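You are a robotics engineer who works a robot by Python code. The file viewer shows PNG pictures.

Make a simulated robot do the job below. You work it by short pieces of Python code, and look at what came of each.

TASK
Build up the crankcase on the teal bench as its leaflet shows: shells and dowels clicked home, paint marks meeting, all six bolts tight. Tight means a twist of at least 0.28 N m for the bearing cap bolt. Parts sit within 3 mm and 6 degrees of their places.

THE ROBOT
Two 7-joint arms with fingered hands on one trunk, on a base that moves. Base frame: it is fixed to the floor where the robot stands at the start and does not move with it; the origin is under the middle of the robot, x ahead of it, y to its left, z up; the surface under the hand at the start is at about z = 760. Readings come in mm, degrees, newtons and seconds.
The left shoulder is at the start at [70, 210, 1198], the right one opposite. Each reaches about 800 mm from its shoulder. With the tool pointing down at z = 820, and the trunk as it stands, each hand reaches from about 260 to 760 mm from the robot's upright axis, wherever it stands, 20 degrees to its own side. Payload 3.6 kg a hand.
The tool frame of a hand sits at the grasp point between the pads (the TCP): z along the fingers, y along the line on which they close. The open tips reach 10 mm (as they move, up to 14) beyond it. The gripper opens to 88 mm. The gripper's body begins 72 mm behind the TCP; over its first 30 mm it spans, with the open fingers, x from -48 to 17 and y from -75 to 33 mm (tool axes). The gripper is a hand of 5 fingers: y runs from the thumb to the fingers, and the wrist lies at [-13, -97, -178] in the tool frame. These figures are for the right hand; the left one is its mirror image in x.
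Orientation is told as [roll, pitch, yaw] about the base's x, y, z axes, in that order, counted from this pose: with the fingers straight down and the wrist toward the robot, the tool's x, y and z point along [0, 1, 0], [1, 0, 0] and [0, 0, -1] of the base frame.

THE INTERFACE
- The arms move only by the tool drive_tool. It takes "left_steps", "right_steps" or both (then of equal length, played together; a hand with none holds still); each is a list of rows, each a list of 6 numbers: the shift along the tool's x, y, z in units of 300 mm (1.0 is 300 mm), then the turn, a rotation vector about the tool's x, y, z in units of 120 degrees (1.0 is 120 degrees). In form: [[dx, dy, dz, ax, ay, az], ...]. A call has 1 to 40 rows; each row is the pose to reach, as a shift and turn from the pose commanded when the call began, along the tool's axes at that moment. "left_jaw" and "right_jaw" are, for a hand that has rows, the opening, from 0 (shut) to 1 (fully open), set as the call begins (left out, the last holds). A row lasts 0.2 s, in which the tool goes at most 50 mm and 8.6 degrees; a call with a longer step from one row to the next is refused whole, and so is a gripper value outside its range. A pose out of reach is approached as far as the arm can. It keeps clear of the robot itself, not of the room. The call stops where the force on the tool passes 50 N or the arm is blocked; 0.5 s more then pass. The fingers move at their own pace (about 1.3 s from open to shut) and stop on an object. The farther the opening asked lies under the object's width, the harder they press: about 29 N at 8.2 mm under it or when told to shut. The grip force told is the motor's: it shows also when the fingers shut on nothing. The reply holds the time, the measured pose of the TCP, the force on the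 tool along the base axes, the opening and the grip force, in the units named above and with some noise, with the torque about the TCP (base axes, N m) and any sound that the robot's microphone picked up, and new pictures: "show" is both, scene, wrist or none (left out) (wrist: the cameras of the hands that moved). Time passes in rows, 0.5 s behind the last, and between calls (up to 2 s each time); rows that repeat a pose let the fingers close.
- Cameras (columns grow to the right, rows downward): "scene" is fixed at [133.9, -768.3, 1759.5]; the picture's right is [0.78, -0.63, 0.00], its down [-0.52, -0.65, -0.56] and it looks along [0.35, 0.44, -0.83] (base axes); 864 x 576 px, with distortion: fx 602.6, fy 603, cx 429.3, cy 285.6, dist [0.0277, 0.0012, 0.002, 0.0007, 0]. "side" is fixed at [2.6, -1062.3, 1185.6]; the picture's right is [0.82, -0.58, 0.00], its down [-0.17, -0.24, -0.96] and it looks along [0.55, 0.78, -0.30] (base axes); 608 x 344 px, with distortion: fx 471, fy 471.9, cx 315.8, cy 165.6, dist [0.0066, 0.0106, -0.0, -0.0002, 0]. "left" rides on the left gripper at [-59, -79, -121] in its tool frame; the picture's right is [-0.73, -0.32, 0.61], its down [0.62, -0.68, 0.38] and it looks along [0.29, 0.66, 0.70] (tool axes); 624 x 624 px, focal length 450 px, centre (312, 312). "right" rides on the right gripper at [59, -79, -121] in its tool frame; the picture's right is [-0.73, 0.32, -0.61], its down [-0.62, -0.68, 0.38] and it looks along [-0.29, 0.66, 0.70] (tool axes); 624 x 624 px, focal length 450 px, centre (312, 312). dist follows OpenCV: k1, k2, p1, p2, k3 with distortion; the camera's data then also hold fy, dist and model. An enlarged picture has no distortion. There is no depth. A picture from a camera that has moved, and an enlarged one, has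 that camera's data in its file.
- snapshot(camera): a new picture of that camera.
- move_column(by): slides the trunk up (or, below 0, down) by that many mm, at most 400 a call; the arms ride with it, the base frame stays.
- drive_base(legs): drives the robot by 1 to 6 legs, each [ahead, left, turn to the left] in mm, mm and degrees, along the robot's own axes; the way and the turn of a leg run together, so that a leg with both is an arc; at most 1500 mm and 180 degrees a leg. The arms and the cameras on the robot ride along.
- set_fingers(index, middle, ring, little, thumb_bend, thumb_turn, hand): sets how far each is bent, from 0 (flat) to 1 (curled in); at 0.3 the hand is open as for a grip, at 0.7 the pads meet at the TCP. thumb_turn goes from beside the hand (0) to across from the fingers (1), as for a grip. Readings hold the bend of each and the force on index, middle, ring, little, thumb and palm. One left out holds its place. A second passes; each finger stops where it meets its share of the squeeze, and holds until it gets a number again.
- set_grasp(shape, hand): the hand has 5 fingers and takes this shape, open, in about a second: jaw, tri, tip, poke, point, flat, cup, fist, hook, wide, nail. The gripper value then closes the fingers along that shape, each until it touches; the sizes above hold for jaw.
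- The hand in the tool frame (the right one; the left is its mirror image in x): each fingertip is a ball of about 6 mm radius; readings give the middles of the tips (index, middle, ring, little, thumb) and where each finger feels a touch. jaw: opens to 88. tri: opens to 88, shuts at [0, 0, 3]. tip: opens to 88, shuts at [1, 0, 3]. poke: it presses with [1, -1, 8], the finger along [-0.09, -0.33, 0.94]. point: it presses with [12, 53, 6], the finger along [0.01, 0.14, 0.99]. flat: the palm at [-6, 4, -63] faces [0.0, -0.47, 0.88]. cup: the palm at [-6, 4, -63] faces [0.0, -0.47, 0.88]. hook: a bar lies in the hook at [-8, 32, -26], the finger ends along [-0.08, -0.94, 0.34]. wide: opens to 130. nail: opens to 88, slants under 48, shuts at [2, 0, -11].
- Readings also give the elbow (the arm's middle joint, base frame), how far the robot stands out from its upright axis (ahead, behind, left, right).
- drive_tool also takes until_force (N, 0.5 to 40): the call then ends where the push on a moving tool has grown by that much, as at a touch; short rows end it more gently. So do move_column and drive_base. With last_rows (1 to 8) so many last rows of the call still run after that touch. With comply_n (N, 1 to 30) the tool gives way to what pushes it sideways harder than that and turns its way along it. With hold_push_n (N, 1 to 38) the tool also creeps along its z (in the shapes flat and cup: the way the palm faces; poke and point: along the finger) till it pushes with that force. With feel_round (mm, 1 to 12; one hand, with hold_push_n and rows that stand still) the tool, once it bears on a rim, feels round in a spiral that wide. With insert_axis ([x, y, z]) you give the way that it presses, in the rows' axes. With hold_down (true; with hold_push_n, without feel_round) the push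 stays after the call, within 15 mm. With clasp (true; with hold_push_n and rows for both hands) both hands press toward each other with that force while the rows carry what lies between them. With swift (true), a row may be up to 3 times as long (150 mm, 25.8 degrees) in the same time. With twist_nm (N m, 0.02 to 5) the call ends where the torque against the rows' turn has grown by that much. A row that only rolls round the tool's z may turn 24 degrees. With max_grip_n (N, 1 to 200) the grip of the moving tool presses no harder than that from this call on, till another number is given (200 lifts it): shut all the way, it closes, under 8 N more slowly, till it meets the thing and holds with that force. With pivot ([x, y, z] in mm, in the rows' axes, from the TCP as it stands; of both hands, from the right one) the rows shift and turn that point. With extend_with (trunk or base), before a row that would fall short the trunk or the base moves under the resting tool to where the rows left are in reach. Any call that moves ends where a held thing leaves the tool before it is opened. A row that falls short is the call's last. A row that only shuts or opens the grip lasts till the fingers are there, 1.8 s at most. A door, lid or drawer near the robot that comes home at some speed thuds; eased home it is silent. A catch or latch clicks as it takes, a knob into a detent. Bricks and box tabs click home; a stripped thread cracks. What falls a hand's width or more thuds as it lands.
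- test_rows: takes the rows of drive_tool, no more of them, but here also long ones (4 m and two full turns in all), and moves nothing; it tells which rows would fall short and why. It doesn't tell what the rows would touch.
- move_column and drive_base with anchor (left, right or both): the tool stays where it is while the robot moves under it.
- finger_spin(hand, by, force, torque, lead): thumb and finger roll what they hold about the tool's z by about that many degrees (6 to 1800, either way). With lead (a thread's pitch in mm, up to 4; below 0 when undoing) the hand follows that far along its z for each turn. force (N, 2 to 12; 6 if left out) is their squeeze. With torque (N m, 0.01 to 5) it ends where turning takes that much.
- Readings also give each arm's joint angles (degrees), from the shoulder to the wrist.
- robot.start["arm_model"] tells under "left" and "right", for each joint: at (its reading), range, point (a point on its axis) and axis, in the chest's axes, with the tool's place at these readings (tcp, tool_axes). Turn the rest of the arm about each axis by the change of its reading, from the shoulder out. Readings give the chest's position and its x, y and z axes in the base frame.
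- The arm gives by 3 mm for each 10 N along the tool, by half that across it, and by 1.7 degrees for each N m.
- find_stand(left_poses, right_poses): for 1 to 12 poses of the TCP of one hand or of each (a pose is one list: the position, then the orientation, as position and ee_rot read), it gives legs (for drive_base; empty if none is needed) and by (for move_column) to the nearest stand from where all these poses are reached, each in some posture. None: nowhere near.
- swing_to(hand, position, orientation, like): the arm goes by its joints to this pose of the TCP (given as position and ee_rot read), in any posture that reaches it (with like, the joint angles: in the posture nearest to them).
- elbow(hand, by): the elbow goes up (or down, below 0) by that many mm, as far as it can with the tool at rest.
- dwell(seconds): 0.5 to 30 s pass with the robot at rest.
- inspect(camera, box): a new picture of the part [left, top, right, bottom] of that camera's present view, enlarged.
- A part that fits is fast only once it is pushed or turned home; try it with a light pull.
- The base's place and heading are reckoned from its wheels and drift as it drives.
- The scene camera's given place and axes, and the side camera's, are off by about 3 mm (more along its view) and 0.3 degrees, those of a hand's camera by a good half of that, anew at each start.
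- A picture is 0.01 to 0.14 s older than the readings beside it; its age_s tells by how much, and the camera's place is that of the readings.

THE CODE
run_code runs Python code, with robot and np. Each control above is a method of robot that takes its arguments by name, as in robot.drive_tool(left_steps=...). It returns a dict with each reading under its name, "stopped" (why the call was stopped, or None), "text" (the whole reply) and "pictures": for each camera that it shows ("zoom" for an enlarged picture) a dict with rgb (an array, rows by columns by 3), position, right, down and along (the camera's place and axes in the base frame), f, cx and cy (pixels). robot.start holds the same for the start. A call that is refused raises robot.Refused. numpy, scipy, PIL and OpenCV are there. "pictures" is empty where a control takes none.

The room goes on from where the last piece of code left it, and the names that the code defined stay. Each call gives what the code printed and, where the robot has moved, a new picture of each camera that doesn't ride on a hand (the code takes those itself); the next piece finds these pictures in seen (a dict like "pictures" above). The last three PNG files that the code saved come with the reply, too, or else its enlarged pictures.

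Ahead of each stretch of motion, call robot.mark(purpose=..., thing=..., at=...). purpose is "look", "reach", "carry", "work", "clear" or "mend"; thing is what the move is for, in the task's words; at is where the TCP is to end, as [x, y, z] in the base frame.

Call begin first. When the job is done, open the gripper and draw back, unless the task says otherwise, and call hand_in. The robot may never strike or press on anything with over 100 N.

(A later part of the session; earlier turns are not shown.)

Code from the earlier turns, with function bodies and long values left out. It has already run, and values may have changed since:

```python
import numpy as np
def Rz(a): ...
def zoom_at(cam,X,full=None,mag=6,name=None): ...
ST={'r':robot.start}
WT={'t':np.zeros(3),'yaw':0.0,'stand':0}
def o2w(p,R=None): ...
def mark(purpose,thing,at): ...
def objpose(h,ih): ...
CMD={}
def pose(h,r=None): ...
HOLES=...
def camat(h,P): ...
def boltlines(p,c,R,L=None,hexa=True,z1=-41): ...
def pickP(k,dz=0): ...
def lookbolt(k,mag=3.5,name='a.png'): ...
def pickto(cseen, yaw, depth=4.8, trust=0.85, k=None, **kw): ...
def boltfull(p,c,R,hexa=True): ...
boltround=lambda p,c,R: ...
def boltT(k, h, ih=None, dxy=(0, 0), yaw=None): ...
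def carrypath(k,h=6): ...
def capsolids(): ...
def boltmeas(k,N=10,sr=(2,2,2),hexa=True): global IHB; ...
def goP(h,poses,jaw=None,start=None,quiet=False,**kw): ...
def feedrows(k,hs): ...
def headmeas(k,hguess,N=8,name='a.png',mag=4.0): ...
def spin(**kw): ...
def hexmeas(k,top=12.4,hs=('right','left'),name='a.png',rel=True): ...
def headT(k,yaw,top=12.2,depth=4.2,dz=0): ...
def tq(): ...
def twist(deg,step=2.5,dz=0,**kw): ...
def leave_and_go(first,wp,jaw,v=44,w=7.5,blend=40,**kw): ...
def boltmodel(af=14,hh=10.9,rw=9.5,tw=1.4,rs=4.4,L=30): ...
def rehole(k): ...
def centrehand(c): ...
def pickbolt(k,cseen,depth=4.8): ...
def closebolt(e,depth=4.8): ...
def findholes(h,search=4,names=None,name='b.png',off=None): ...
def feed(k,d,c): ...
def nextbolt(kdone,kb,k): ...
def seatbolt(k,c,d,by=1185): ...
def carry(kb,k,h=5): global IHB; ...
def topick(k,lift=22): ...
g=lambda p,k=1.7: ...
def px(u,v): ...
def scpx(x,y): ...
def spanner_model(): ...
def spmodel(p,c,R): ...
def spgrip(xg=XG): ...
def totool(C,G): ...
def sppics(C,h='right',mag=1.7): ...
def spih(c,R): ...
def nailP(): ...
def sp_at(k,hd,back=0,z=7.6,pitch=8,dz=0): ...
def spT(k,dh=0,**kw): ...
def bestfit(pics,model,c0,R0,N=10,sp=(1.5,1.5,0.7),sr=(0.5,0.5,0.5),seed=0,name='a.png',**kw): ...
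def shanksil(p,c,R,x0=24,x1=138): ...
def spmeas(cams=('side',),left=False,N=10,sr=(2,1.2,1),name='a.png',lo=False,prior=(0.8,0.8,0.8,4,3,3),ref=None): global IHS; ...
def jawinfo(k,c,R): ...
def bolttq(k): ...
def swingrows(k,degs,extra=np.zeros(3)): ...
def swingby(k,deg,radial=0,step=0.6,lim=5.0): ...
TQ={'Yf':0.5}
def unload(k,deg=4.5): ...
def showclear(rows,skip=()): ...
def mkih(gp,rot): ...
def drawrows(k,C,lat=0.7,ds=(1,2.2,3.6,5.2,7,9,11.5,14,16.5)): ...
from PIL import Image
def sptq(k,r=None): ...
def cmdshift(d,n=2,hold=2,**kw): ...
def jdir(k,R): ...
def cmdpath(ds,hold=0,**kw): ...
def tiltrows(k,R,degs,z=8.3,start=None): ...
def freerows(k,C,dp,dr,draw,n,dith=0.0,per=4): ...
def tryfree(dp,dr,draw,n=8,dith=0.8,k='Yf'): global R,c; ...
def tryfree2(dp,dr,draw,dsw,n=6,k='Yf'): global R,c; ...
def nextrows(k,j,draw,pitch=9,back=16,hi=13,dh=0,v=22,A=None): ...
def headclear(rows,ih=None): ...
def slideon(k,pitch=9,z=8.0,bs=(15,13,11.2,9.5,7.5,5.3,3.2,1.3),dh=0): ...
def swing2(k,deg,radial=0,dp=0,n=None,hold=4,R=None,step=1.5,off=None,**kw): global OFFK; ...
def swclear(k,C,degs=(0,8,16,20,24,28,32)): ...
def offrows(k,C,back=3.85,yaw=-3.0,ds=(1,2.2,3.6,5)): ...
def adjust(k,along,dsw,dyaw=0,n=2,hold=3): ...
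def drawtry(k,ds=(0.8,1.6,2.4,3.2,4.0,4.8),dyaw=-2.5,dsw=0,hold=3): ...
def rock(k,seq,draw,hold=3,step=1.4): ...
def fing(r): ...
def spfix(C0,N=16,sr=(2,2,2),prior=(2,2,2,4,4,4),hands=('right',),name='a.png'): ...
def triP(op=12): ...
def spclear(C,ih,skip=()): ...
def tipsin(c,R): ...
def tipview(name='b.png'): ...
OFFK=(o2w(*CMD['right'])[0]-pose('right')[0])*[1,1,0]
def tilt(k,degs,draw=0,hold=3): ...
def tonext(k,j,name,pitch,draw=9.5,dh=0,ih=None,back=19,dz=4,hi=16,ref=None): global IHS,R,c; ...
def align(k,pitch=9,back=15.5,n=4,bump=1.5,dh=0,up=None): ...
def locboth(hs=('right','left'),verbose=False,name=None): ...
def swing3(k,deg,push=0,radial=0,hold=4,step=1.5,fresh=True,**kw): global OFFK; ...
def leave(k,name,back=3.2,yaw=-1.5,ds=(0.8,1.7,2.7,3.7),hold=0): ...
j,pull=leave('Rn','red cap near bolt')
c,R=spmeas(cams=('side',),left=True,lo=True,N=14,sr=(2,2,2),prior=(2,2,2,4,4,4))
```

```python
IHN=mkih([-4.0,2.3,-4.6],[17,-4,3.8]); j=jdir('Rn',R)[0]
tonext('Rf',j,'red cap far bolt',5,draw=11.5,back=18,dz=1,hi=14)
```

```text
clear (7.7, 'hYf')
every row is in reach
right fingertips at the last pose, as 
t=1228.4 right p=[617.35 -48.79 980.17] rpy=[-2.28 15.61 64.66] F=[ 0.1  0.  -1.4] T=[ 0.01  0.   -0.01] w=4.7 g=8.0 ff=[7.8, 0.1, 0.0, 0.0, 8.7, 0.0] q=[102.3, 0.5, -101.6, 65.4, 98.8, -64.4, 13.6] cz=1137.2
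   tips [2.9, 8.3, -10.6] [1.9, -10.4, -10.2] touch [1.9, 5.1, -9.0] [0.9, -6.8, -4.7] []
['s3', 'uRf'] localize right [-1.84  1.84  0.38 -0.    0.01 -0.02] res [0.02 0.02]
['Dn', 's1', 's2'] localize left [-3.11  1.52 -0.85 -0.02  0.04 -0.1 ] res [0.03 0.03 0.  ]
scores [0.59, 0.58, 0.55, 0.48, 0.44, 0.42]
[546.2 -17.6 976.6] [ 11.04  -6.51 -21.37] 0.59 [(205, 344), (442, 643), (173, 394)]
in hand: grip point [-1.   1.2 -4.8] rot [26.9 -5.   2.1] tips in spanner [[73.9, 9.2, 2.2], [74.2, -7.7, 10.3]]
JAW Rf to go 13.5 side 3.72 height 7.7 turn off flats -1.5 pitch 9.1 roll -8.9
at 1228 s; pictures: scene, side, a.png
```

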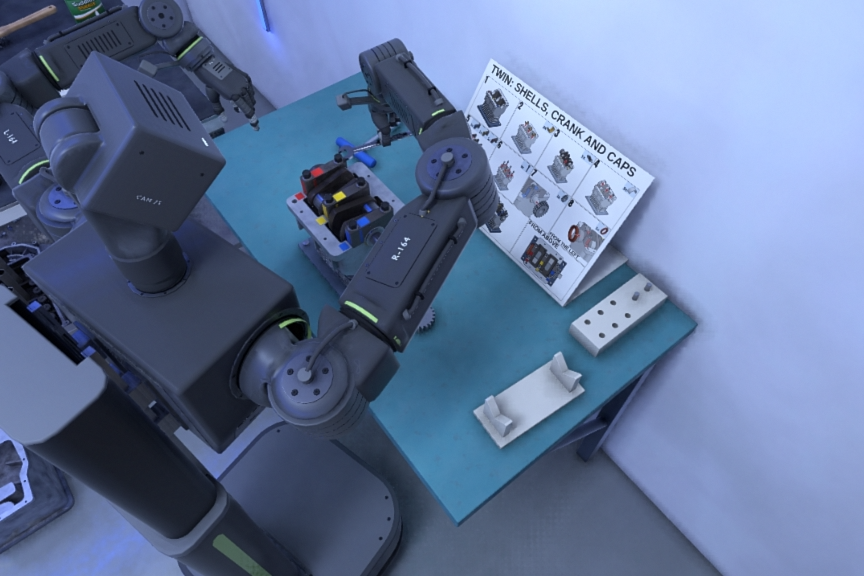

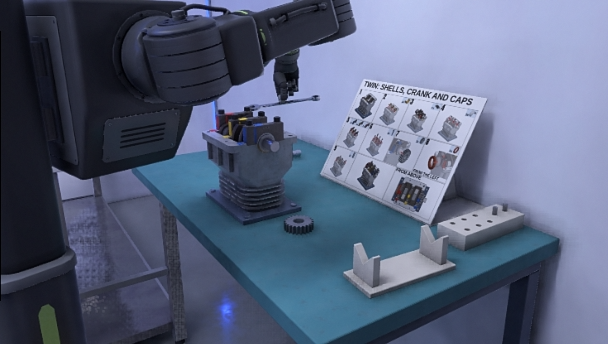

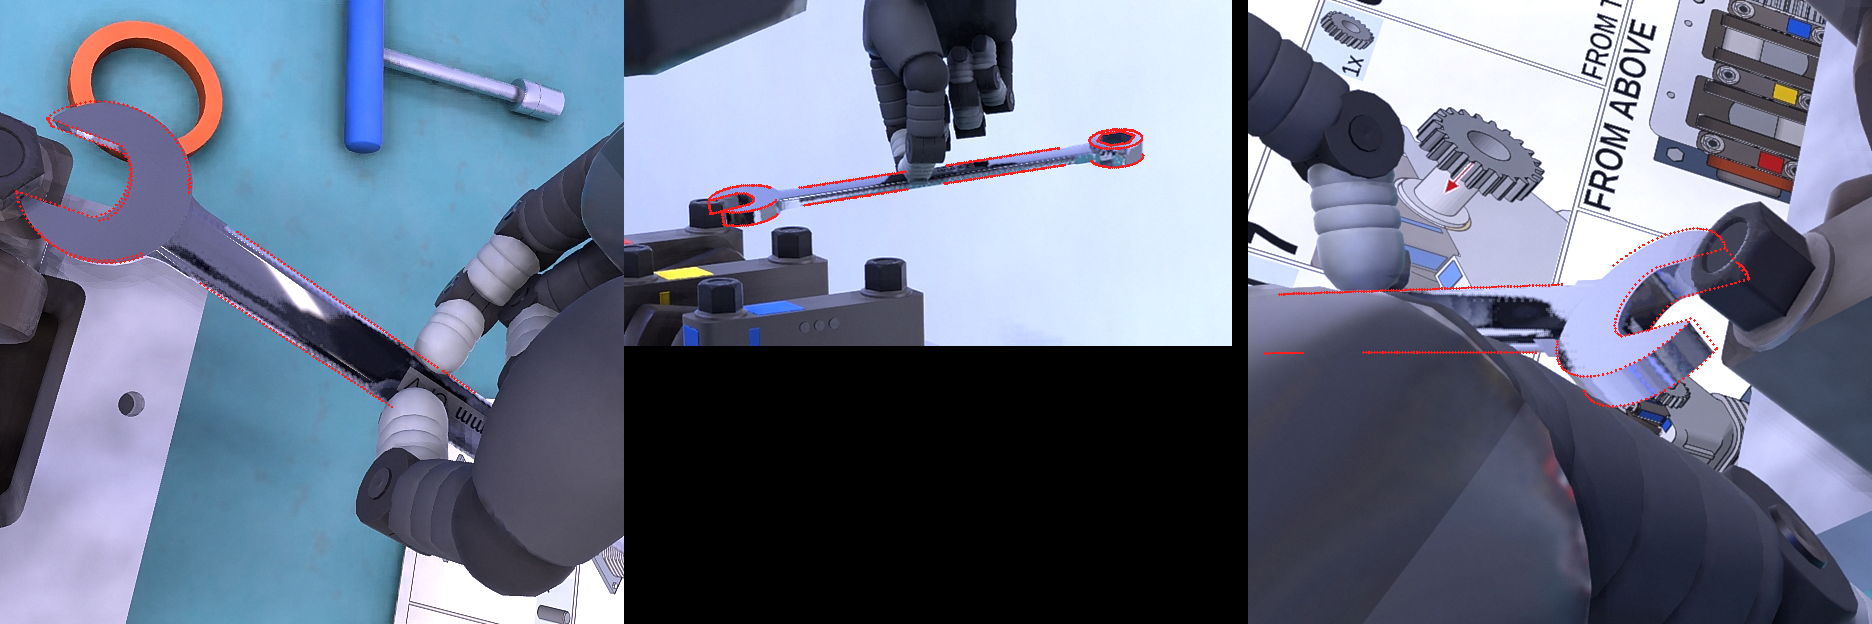

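```python
align('Rf',pitch=5,n=5,bump=2,up=0.8,back=16.5); fing(ST['r'])
c,R=spmeas(cams=('side',),left=True,lo=True,N=20,sr=(3,2,2),prior=(2,2,2,8,4,4)); jawinfo('Rf',c,R)
```

```text
t=1230.0 right p=[620.61 -50.7  978.62] rpy=[-1.07 25.33 65.54] F=[ 0.2  0.3 -0.9] T=[0.02 0.05 0.03] w=5.2 g=7.8 ff=[7.8, 0.0, 0.0, 0.1, 8.2, 0.0] q=[98.7, -7.7, -97.9, 48.3, 100.6, -77.3, 4.0] cz=1139.0
   tips [2.9, 8.3, -10.6] [1.9, -10.4, -10.2] touch [2.1, 4.9, -9.4] [0.4, -7.5, -4.9] []
['s3', 's4', 'uRf'] localize right [-2.79  0.81 -0.04  0.01 -0.02  0.02] res [0.07 0.05 0.06]
['Dn', 's1', 's2'] localize left [-3.1   1.51 -0.87 -0.01  0.04 -0.1 ] res [0.03 0.03 0.  ]
scores [0.46, 0.45, 0.43, 0.43, 0.43, 0.42]
[548.9 -20.3 976.7] [ -0.26  -4.34 -19.83] 0.45 [(209, 345), (269, 601), (138, 399)]
in hand: grip point [-1.1  1.1 -4.9] rot [25.2 -4.8  2.3] tips in spanner [[73.8, 9.2, 2.3], [74.0, -8.0, 9.9]]
JAW Rf to go 16.5 side 0.73 height 8.19 turn off flats 0.2 pitch 4.1 roll 1.4
at 1230 s; pictures: scene, side, a.png
```

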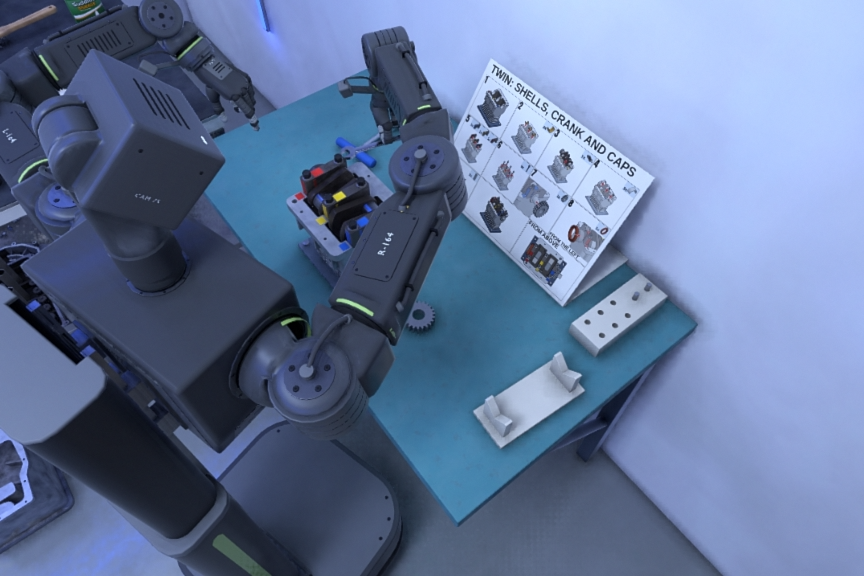

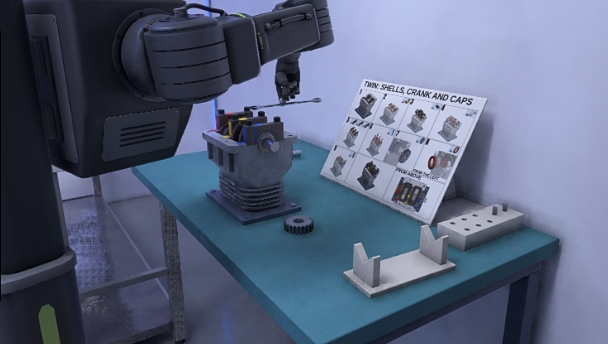

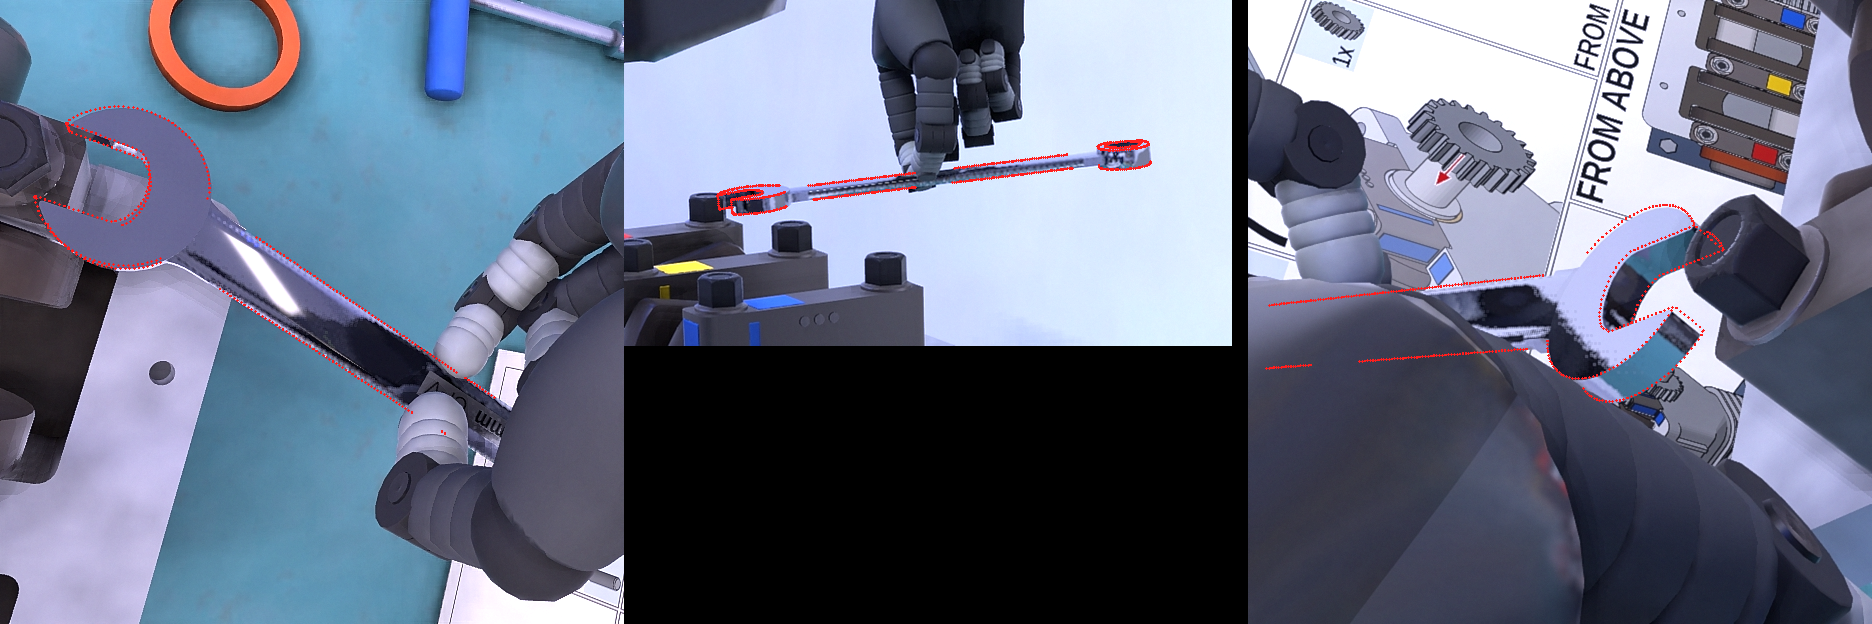

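```python
IHS=mkih([-1.1,1.15,-4.85],[26,-4.9,2.2])
BS=(15,13.2,11.4,9.6,7.6,5.6,4.1,3.2)
mark('work','bearing cap bolt (red cap, far side): slide the spanner on and tighten',tuple(spT('Rf',pitch=4)[0]))
slideon('Rf',pitch=4,z=7.7,bs=BS); fing(ST['r'])
c,R=spmeas(cams=('side',),left=True,lo=True,N=14,sr=(2,2,2),prior=(2,2,2,4,4,4)); jawinfo('Rf',c,R); swclear('Rf',(c,R))
X=HOLES['Rf']+[0,0,10]; a=zoom_at('right',X,None,6); Image.fromarray(np.clip(a['rgb']*1.6,0,255).astype('uint8')).save('b.png')
```

```text
None
    single pull 0.5 tang -0.08 Fz -0.4 TWIST -0.007 + -0.01 T [-0.03  0.01 -0.01] ff 7.9 8.1
   tips [3.0, 7.8, -10.2] [1.9, -10.4, -10.2] touch [2.3, 4.6, -8.8] [-0.1, -7.1, -5.1] []
['s3', 's4', 'uRf'] localize right [-1.47  1.84  0.76  0.01 -0.03  0.05] res [0.05 0.04 0.08]
['Dn', 's1', 's2'] localize left [-2.9   1.46 -0.91 -0.02  0.04 -0.13] res [0.01 0.01 0.01]
scores [0.56, 0.55, 0.54, 0.54, 0.54, 0.44]
[536.7 -19.8 975.7] [  0.2   -3.84 -20.34] 0.55 [(214, 342), (292, 603), (241, 396)]
in hand: grip point [-1.2  1.3 -5. ] rot [25.2 -4.6  2.4] tips in spanner [[73.5, 8.3, 2.1], [73.8, -8.2, 9.9]]
JAW Rf to go 4.3 side 0.3 height 7.24 turn off flats -0.3 pitch 3.8 roll 0.8
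[(0, (52.2, 'flange'), (15.9, 'capR')), (8, (50.8, 'flange'), (14.9, 'capR')), (16, (42.2, 'hYf'), (14.4, 'capR')), (20, (37.8, 'hYf'), (14.4, 'capR')), (24, (33.5, 'hYf'), (14.0, 'crankin')), (28, (29.1, 'hYf'), (13.4, 'crankin')), (32, (24.7, 'hYf'), (13.0, 'crankin'))]
at 1232 s; pictures: scene, side, a.png, b.png
```

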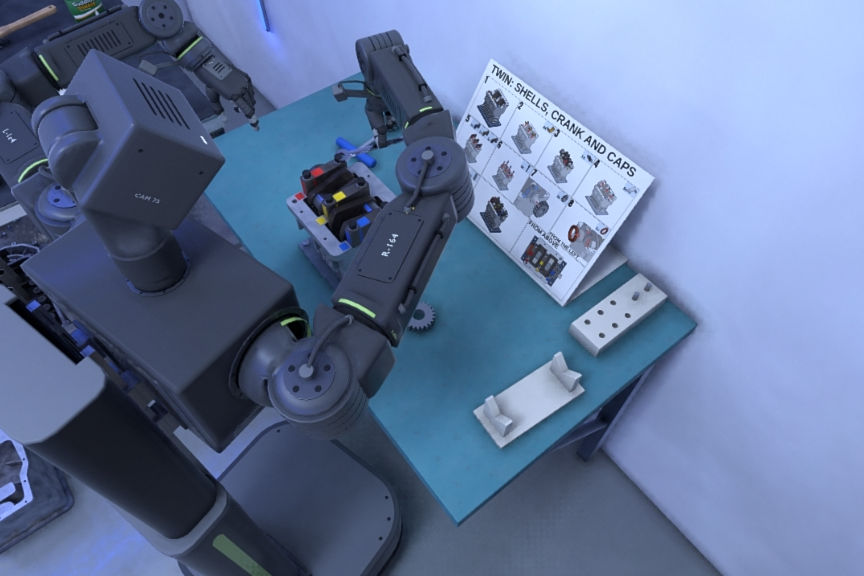

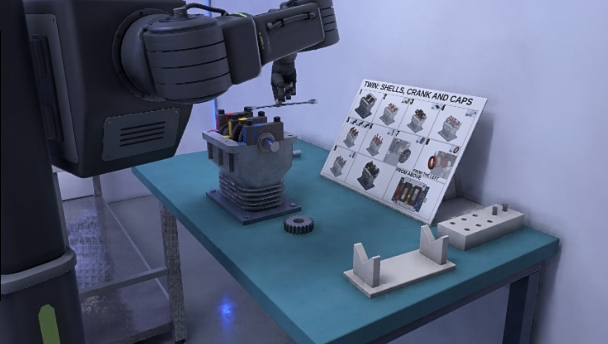

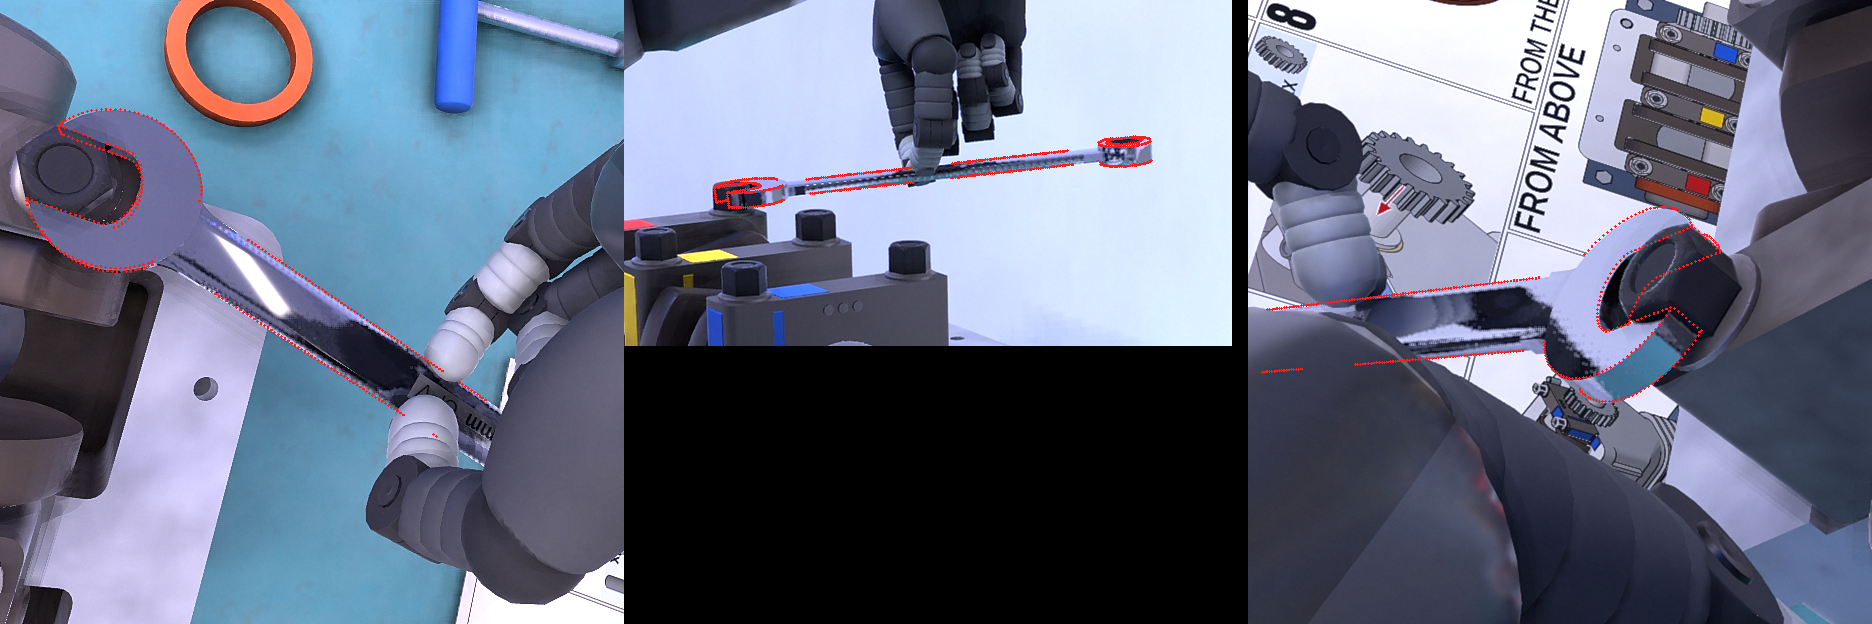

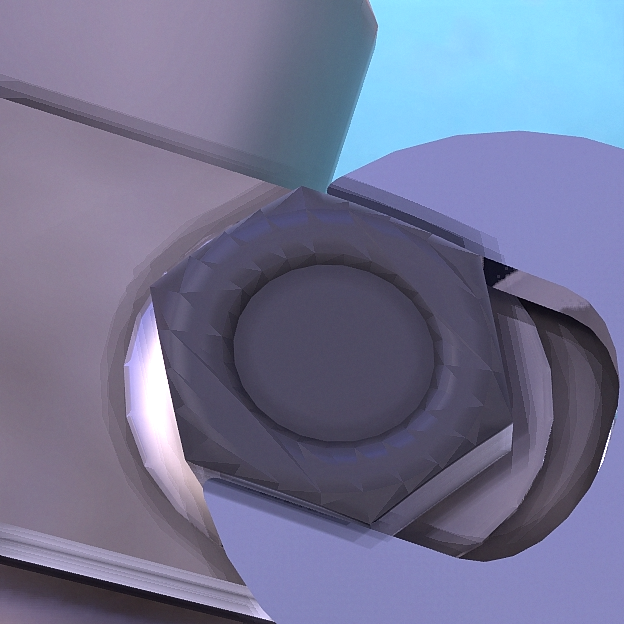

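```python
t=swing3('Rf',22,push=0.8,until_force=8)
c,R=spmeas(cams=('side',),left=True,lo=True,N=14,sr=(2,2,2),prior=(2,2,2,4,4,4)); jawinfo('Rf',c,R)
```

```text
t 1236.2 None []
    mean pull -0.63 tang 1.92 Fz -0.61 TWIST 0.161 + -0.02 T [-0.03  0.03 -0.02] ff 8.7 7.0
   tips [3.2, 8.6, -9.8] [1.7, -9.5, -11.1] touch [2.8, 5.1, -8.9] [-1.2, -5.7, -4.6] []
['Df', 's4', 'uYf', 'uRf'] localize right [-1.29  3.    0.51  0.06 -0.04  0.1 ] res [0.05 0.08 0.16 0.01]
['Dn', 's1', 's2'] localize left [-3.07  1.58 -0.83 -0.03  0.04 -0.1 ] res [0.02 0.02 0.  ]
scores [0.56, 0.55, 0.55, 0.46, 0.42, 0.42]
[534.3 -22.2 976.1] [  0.53  -3.76 -42.94] 0.56 [(220, 341), (293, 577), (279, 485)]
in hand: grip point [-1.2  1.7 -4.9] rot [25.7 -4.4  1.4] tips in spanner [[73.1, 8.6, 1.7], [74.3, -7.2, 10.6]]
JAW Rf to go 2.5 side 0.35 height 7.57 turn off flats -22.9 pitch 3.8 roll 0.5
at 1236 s; pictures: scene, side, a.png
```

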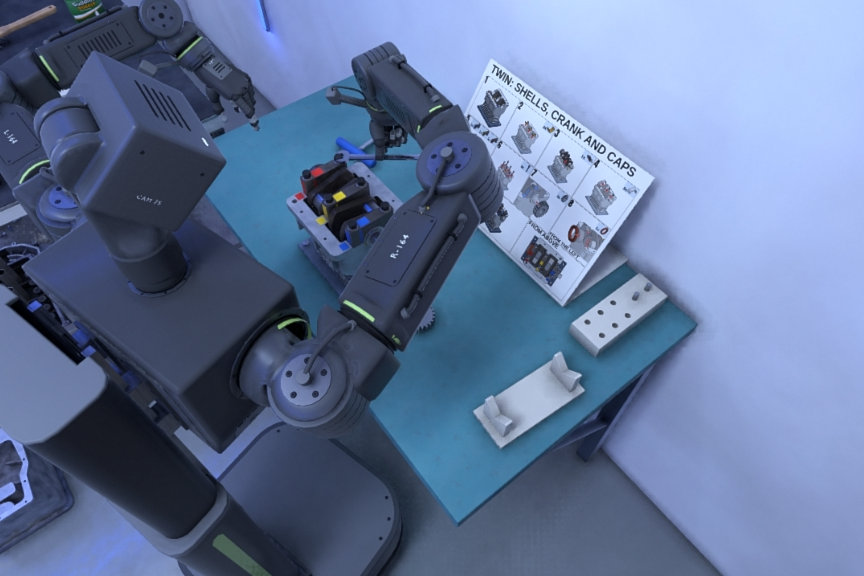

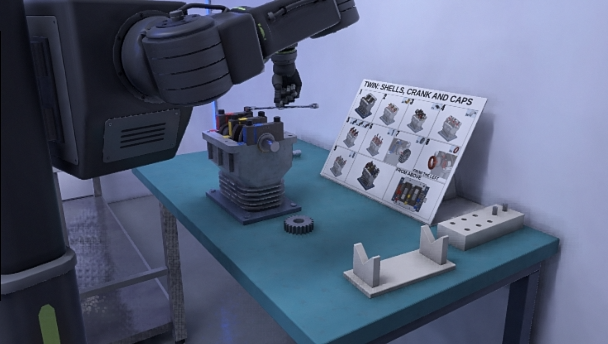

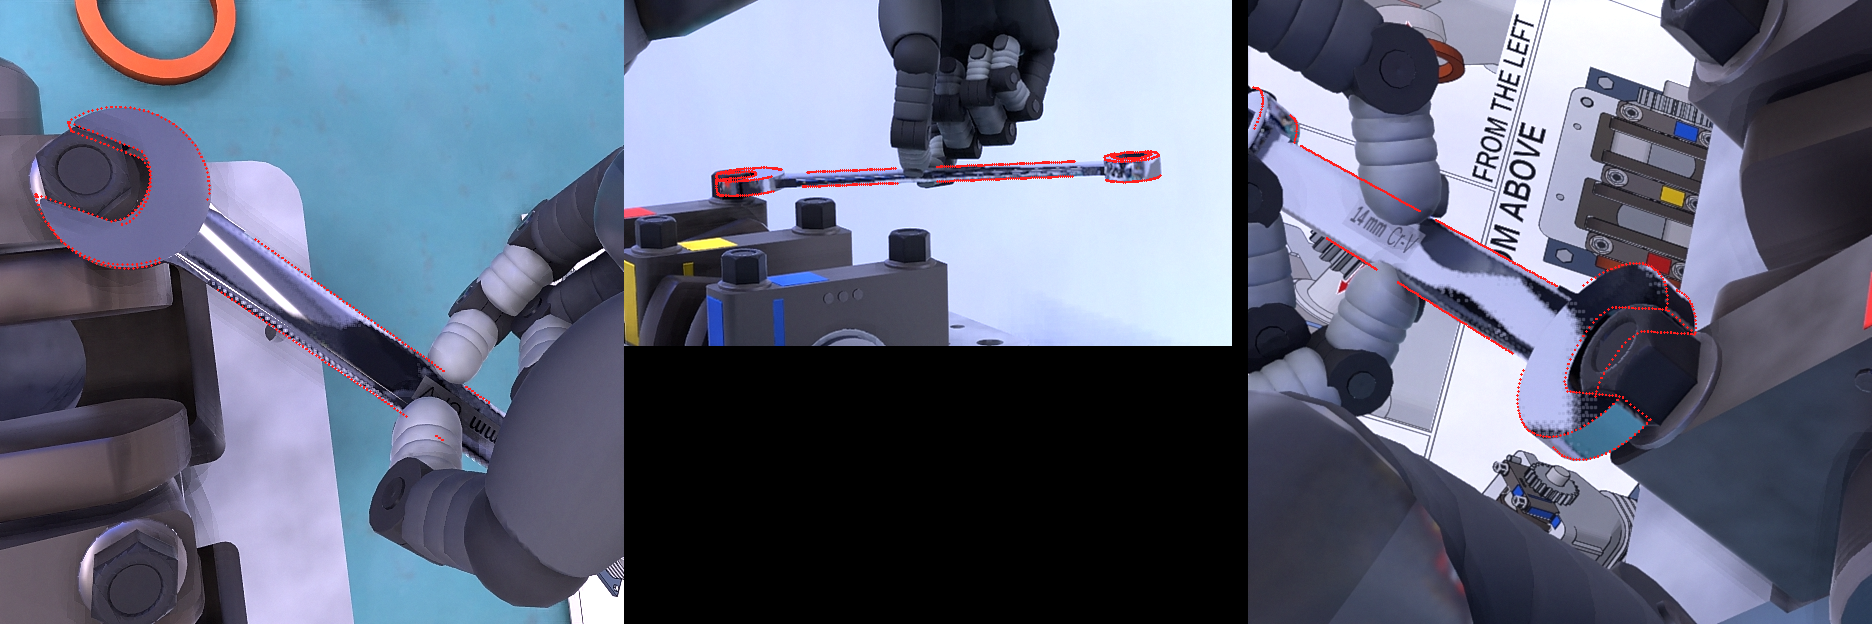

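```python
swclear('Rf',(c,R),(16,20,24))
t=swing3('Rf',16,radial=0.6,until_force=7)
c,R=spmeas(cams=('side',),left=True,lo=True,N=14,sr=(2,2,2),prior=(2,2,2,4,4,4)); jawinfo('Rf',c,R)
```

```text
[(16, (17.1, 'hYf'), (13.0, 'crankin')), (20, (13.5, 'hYf'), (13.0, 'crankin')), (24, (10.9, 'hYf'), (13.0, 'crankin'))]
t 1239.4 None []
    mean pull 0.27 tang 4.19 Fz -0.86 TWIST 0.359 + 0.01 T [-0.02 -0.01  0.01] ff 10.5 6.3
   tips [2.5, 8.6, -10.9] [1.7, -9.5, -11.1] touch [2.0, 5.1, -9.1] [1.1, -5.5, -5.3] []
['Df', 'uYf', 'uRf'] localize right [-2.05  3.83  0.41  0.06 -0.01  0.06] res [0.09 0.11 0.03]
['Dn', 's1', 's2'] localize left [-3.04  1.41 -0.92 -0.03  0.03 -0.1 ] res [0.01 0.01 0.01]
scores [0.53, 0.53, 0.51, 0.47, 0.46, 0.43]
[533.1 -23.8 976.2] [  0.34  -4.12 -57.79] 0.53 [(183, 344), (255, 546), (254, 404)]
in hand: grip point [-1.   2.2 -5.1] rot [25.7 -5.3  2.8] tips in spanner [[74.3, 8.6, 2.6], [74.3, -7.7, 10.7]]
JAW Rf to go 2.5 side 0.21 height 7.64 turn off flats 22.2 pitch 4.1 roll 0.7
at 1239 s; pictures: scene, side, a.png
```

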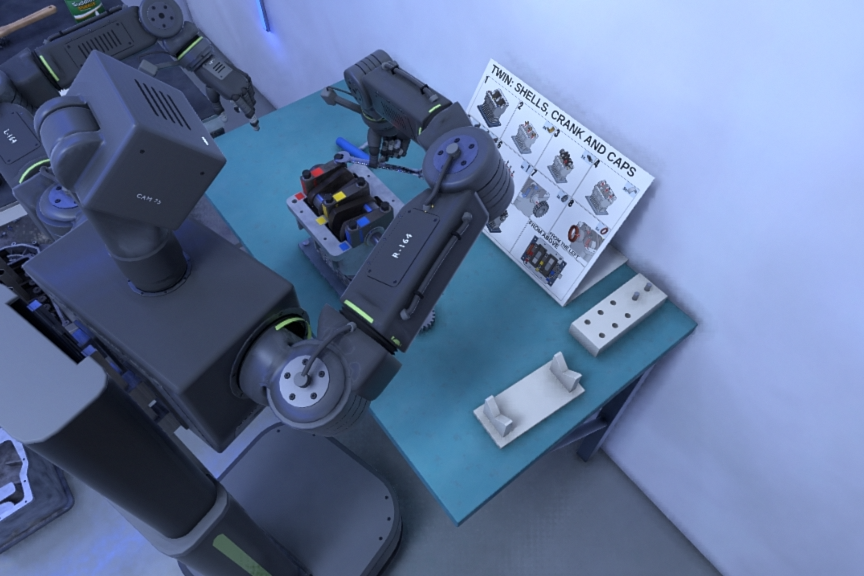

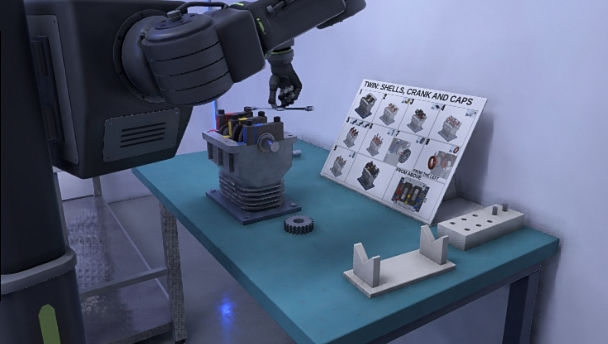

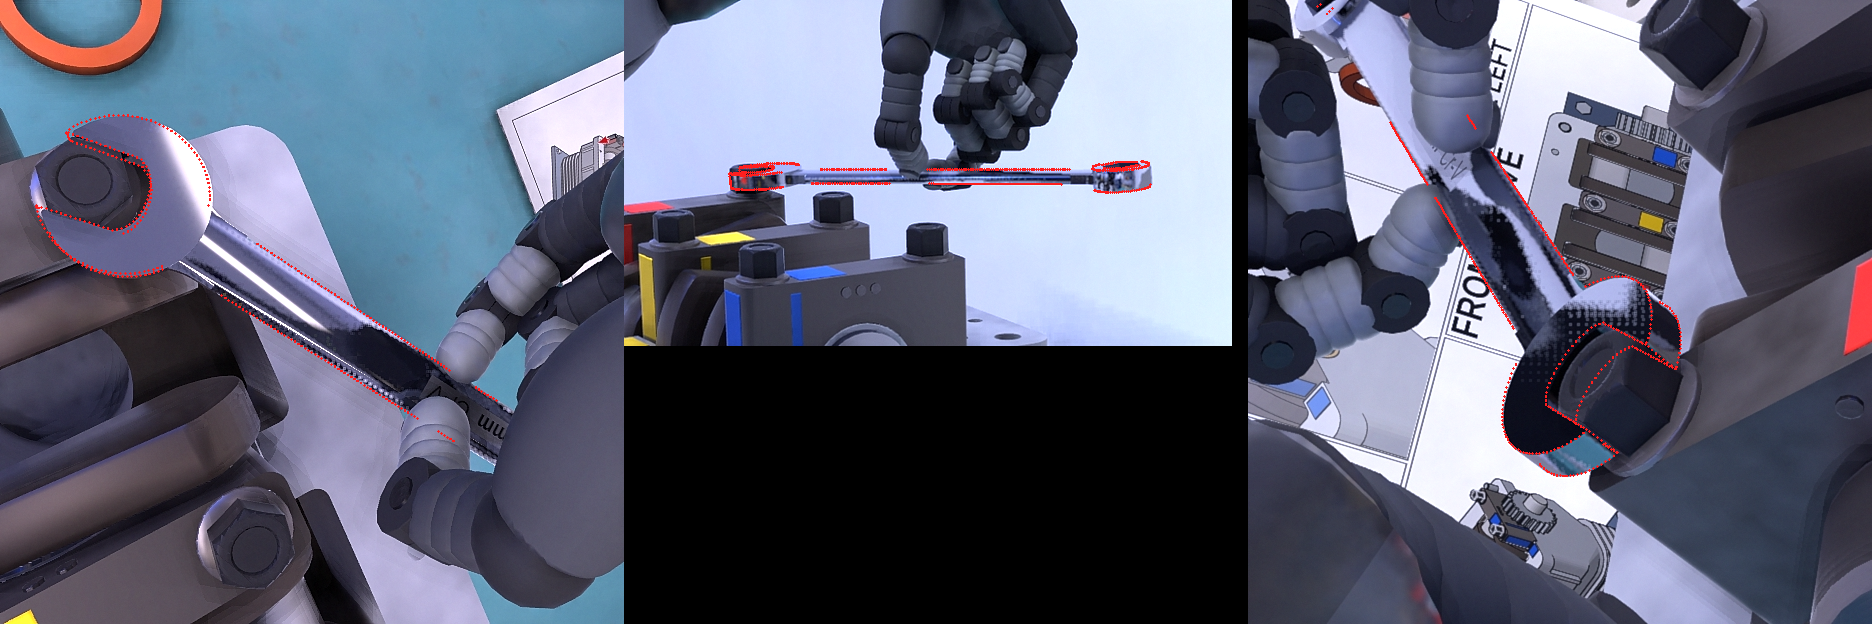

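```python
t=swing3('Rf',4,until_force=5); TQ['Rf']=t
c,R=objpose('right',IHS); c,R=spmeas(cams=('side',),left=True,lo=True,N=10,sr=(2,2,2),prior=(2,2,2,4,4,4)); jawinfo('Rf',c,R)
if t>0.375:
    j,pull=leave('Rf','red cap far bolt',back=3.0,yaw=-1.5); print(pull)
    c,R=spmeas(cams=('side',),left=True,lo=True,N=14,sr=(2,2,2),prior=(2,2,2,4,4,4)); jawinfo('Rf',c,R)
```

```text
t 1241.0 None []
    mean pull 0.71 tang 4.93 Fz -1.01 TWIST 0.418 + 0.03 T [0.01 0.02 0.03] ff 11.0 6.2
   tips [2.5, 8.6, -10.9] [1.7, -9.5, -11.1] touch [2.0, 5.8, -8.9] [1.8, -5.7, -4.2] []
['Df', 'uYf', 'uRf'] localize right [-1.32  2.65  0.97  0.04 -0.01  0.02] res [0.05 0.1  0.04]
['Dn', 's1', 's2'] localize left [-3.07  1.39 -0.94 -0.02  0.04 -0.1 ] res [0.02 0.02 0.01]
scores [0.55, 0.54, 0.54, 0.45, 0.43, 0.42]
[532.8 -24.1 976.2] [  0.27  -4.13 -61.15] 0.54 [(169, 344), (276, 549), (263, 411)]
in hand: grip point [-1.   2.5 -5. ] rot [25.1 -5.5  3. ] tips in spanner [[74.4, 8.3, 3.0], [74.2, -8.0, 10.8]]
JAW Rf to go 2.5 side 0.18 height 7.71 turn off flats 18.9 pitch 4.1 roll 0.8
    single pull 0.83 tang -0.2 Fz -1.2 TWIST -0.017 + 0.01 T [-0.01  0.05  0.01] ff 7.5 7.8
   tips [3.1, 9.2, -10.4] [1.7, -9.5, -11.1] touch [2.4, 5.8, -9.0] [4.1, -5.7, -4.5] []
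0.8481341409326206
['Df', 'uYf', 'uRf'] localize right [-2.39  1.8   0.75  0.06  0.   -0.01] res [0.06 0.12 0.06]
['Dn', 's1', 's2'] localize left [-3.03  1.39 -1.03 -0.03  0.04 -0.11] res [0.02 0.01 0.01]
scores [0.53, 0.53, 0.53, 0.52, 0.43, 0.43]
[534.5 -25.5 976.3] [ -1.25  -3.8  -59.37] 0.52 [(165, 342), (241, 543), (268, 409)]
in hand: grip point [-1.   2.  -4.7] rot [23.8 -5.4  3.7] tips in spanner [[73.9, 9.3, 2.5], [74.2, -7.6, 10.7]]
JAW Rf to go 4.6 side 0.18 height 7.8 turn off flats 20.6 pitch 3.3 roll 2.2
at 1243 s; pictures: scene, side, a.png
```

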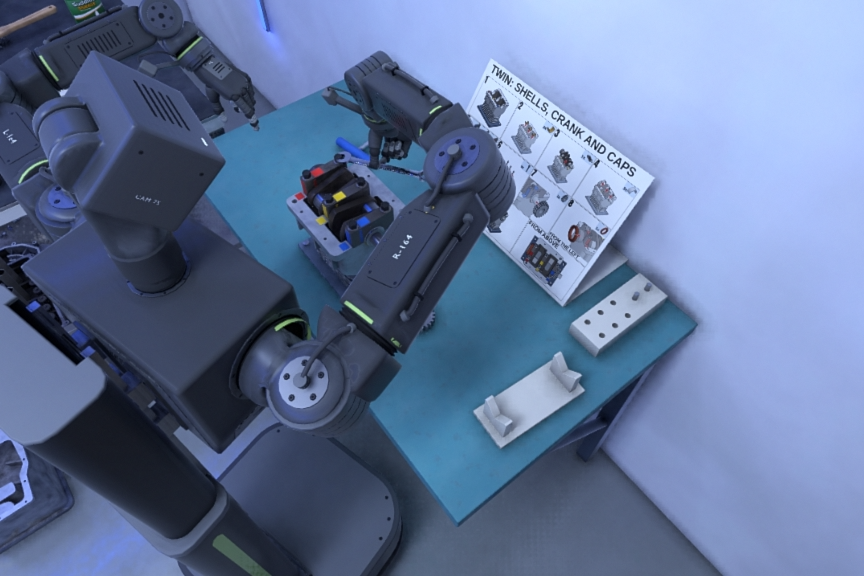

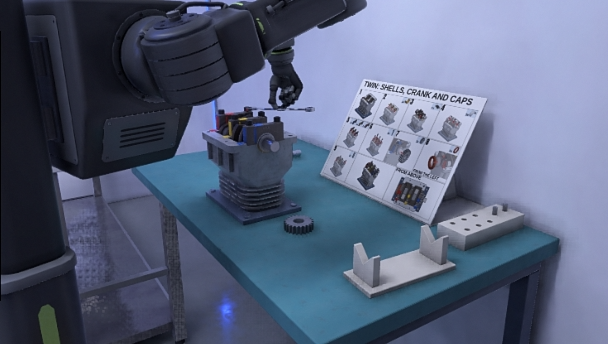

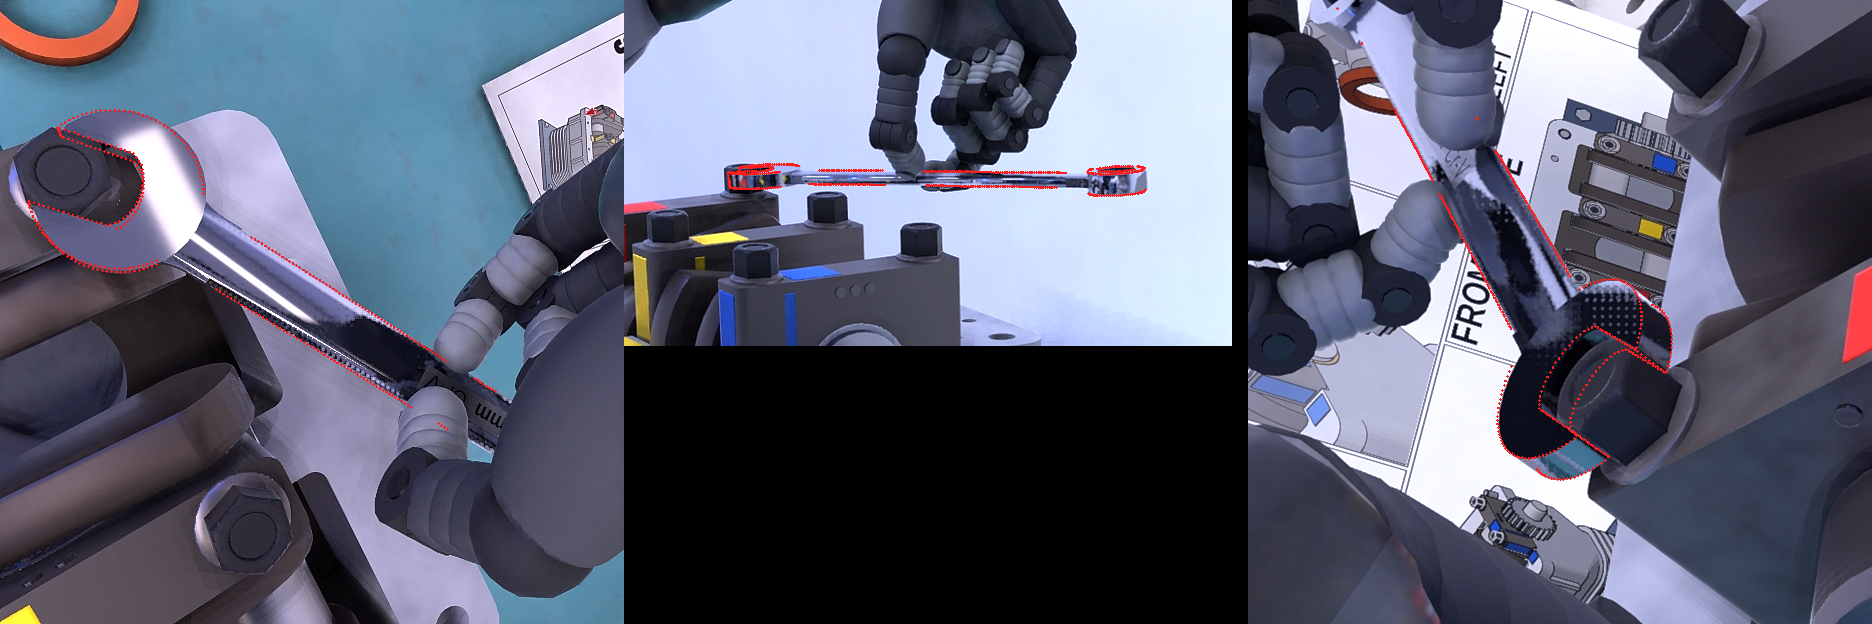

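```python
IHN=mkih([-1.0,1.8,-4.8],[23.5,-5.2,2.8])
tonext('Bf',j,'blue cap far bolt',4,draw=11,back=19,dz=1,hi=12)
```

```text
clear (21.5, 'crankin')
every row is in reach
right fingertips at the last pose, as 
t=1246.4 right p=[ 608.92 -220.14  978.92] rpy=[-0.03 22.47 53.41] F=[-0.7  0.3 -0.7] T=[ 0.03  0.01 -0.01] w=5.9 g=7.6 ff=[7.4, 0.0, 0.0, 0.0, 6.9, 0.0] q=[111.1, 27.9, -110.2, 95.8, 101.4, -65.4, 25.9] cz=1135.7
   tips [3.1, 9.2, -10.4] [1.7, -9.5, -11.1] touch [2.2, 6.2, -9.2] [1.1, -6.3, -5.0] []
['s4', 'uBf'] localize right [-1.76  3.07  0.89 -0.08 -0.01 -0.1 ] res [0.16 0.2 ]
['Dn', 's1', 's2'] localize left [-3.1   1.51 -0.87 -0.01  0.04 -0.1 ] res [0.03 0.03 0.  ]
scores [0.51, 0.51, 0.5, 0.5, 0.49, 0.38]
[ 545.7 -175.9  979.4] [ -1.68  -2.35 -31.24] 0.51 [(145, 356), (305, 594), (237, 379)]
in hand: grip point [-1.2  3.4 -4.4] rot [20.8 -4.2  4.2] tips in spanner [[73.6, 7.9, 3.7], [73.6, -9.4, 11.0]]
JAW Bf to go 17.4 side -0.58 height 11.01 turn off flats 0.7 pitch 1.8 roll 2.2
at 1246 s; pictures: scene, side, a.png
```

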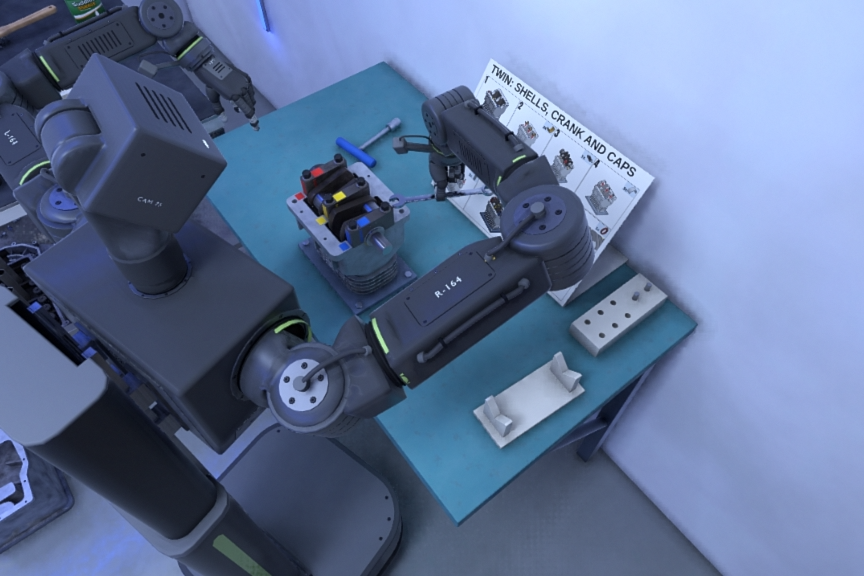

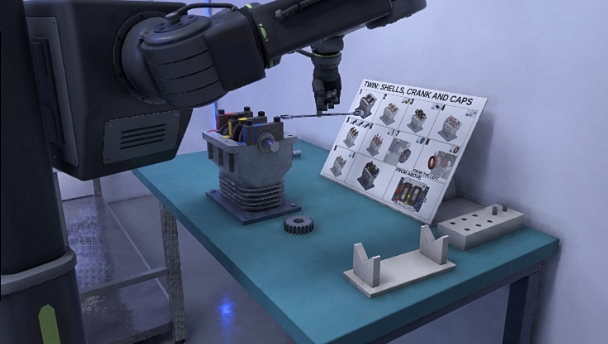

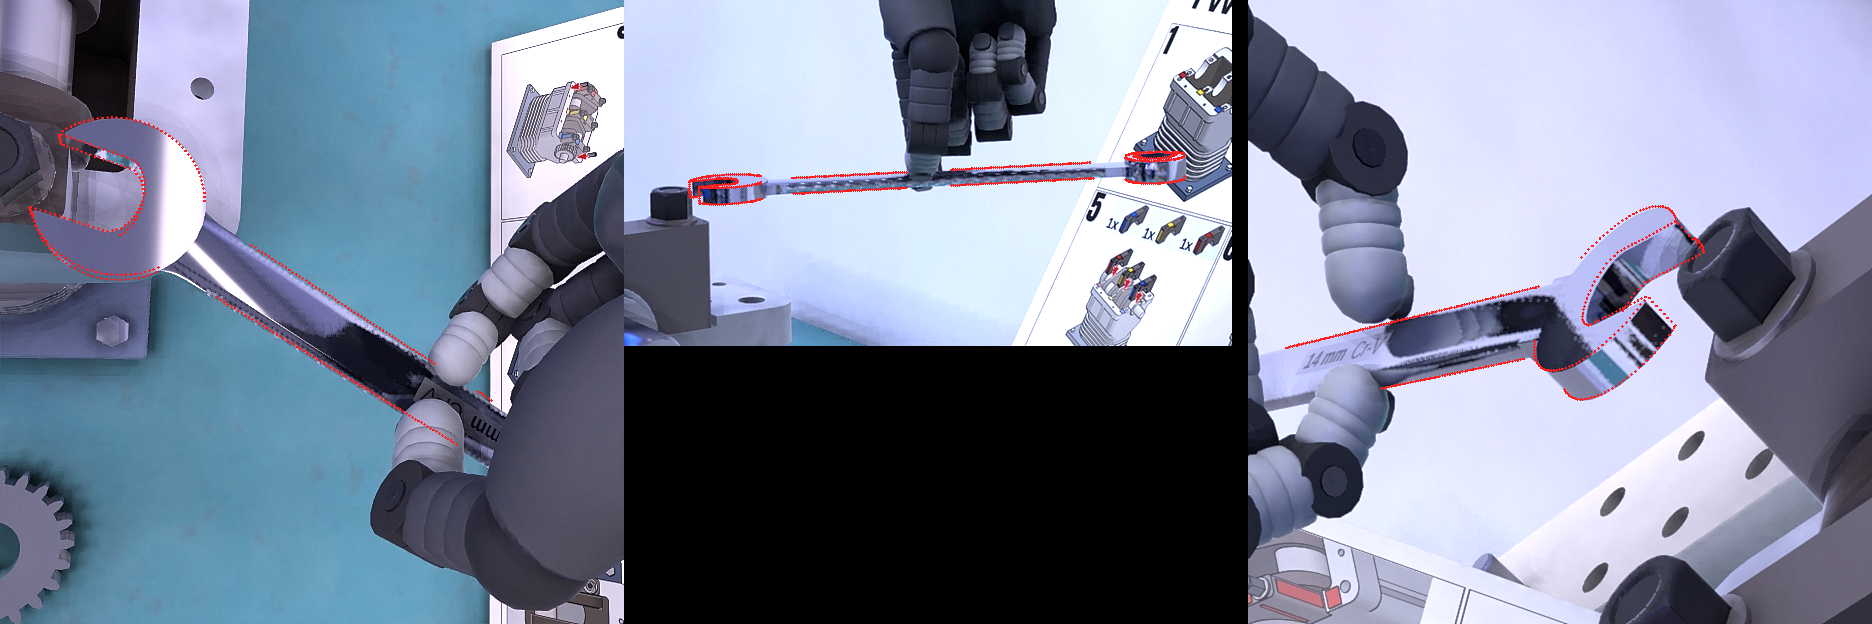

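```python
BS=(16.2,14.8,13.2,11.4,9.6,7.6,5.6,4.1,3.2)
mark('work','bearing cap bolt (blue cap, far side): slide the spanner on and tighten',tuple(spT('Bf',pitch=3)[0]))
slideon('Bf',pitch=3,z=7.7,bs=BS); fing(ST['r'])
c,R=spmeas(cams=('side',),left=True,lo=True,N=14,sr=(2,2,2),prior=(2,2,2,4,4,4)); jawinfo('Bf',c,R); swclear('Bf',(c,R),(0,16,32,40))
X=HOLES['Bf']+[0,0,10]; a=zoom_at('right',X,None,6); Image.fromarray(np.clip(a['rgb']*1.6,0,255).astype('uint8')).save('b.png')
```

```text
None
    single pull 0.22 tang -0.02 Fz -0.8 TWIST -0.002 + 0.06 T [-0.02 -0.01  0.06] ff 7.4 7.3
   tips [3.1, 9.2, -10.4] [3.1, -10.0, -11.0] touch [3.5, 5.9, -9.1] [3.9, -5.2, -5.0] []
['s3', 's4', 'uBf'] localize right [-2.37  1.88  0.04 -0.12 -0.03 -0.09] res [0.02 0.2  0.25]
['Dn', 's1', 's2'] localize left [-3.    1.42 -0.91 -0.02  0.04 -0.13] res [0.01 0.01 0.01]
scores [0.63, 0.63, 0.62, 0.53, 0.48, 0.47]
[ 532.4 -171.3  976. ] [  0.35  -3.31 -31.67] 0.64 [(228, 359), (386, 624), (264, 378)]
in hand: grip point [-0.7  2.3 -4.9] rot [20.2 -4.2  4.2] tips in spanner [[74.1, 8.7, 2.8], [72.8, -9.0, 10.1]]
JAW Bf to go 3.3 side 0.17 height 7.5 turn off flats 0.3 pitch 3.3 roll 0.5
[(0, (54.2, 'flange'), (13.8, 'capB')), (16, (60.2, 'capB'), (13.9, 'capB')), (32, (61.5, 'capB'), (14.5, 'capB')), (40, (59.9, 'nose'), (15.5, 'capB'))]
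at 1248 s; pictures: scene, side, a.png, b.png
```

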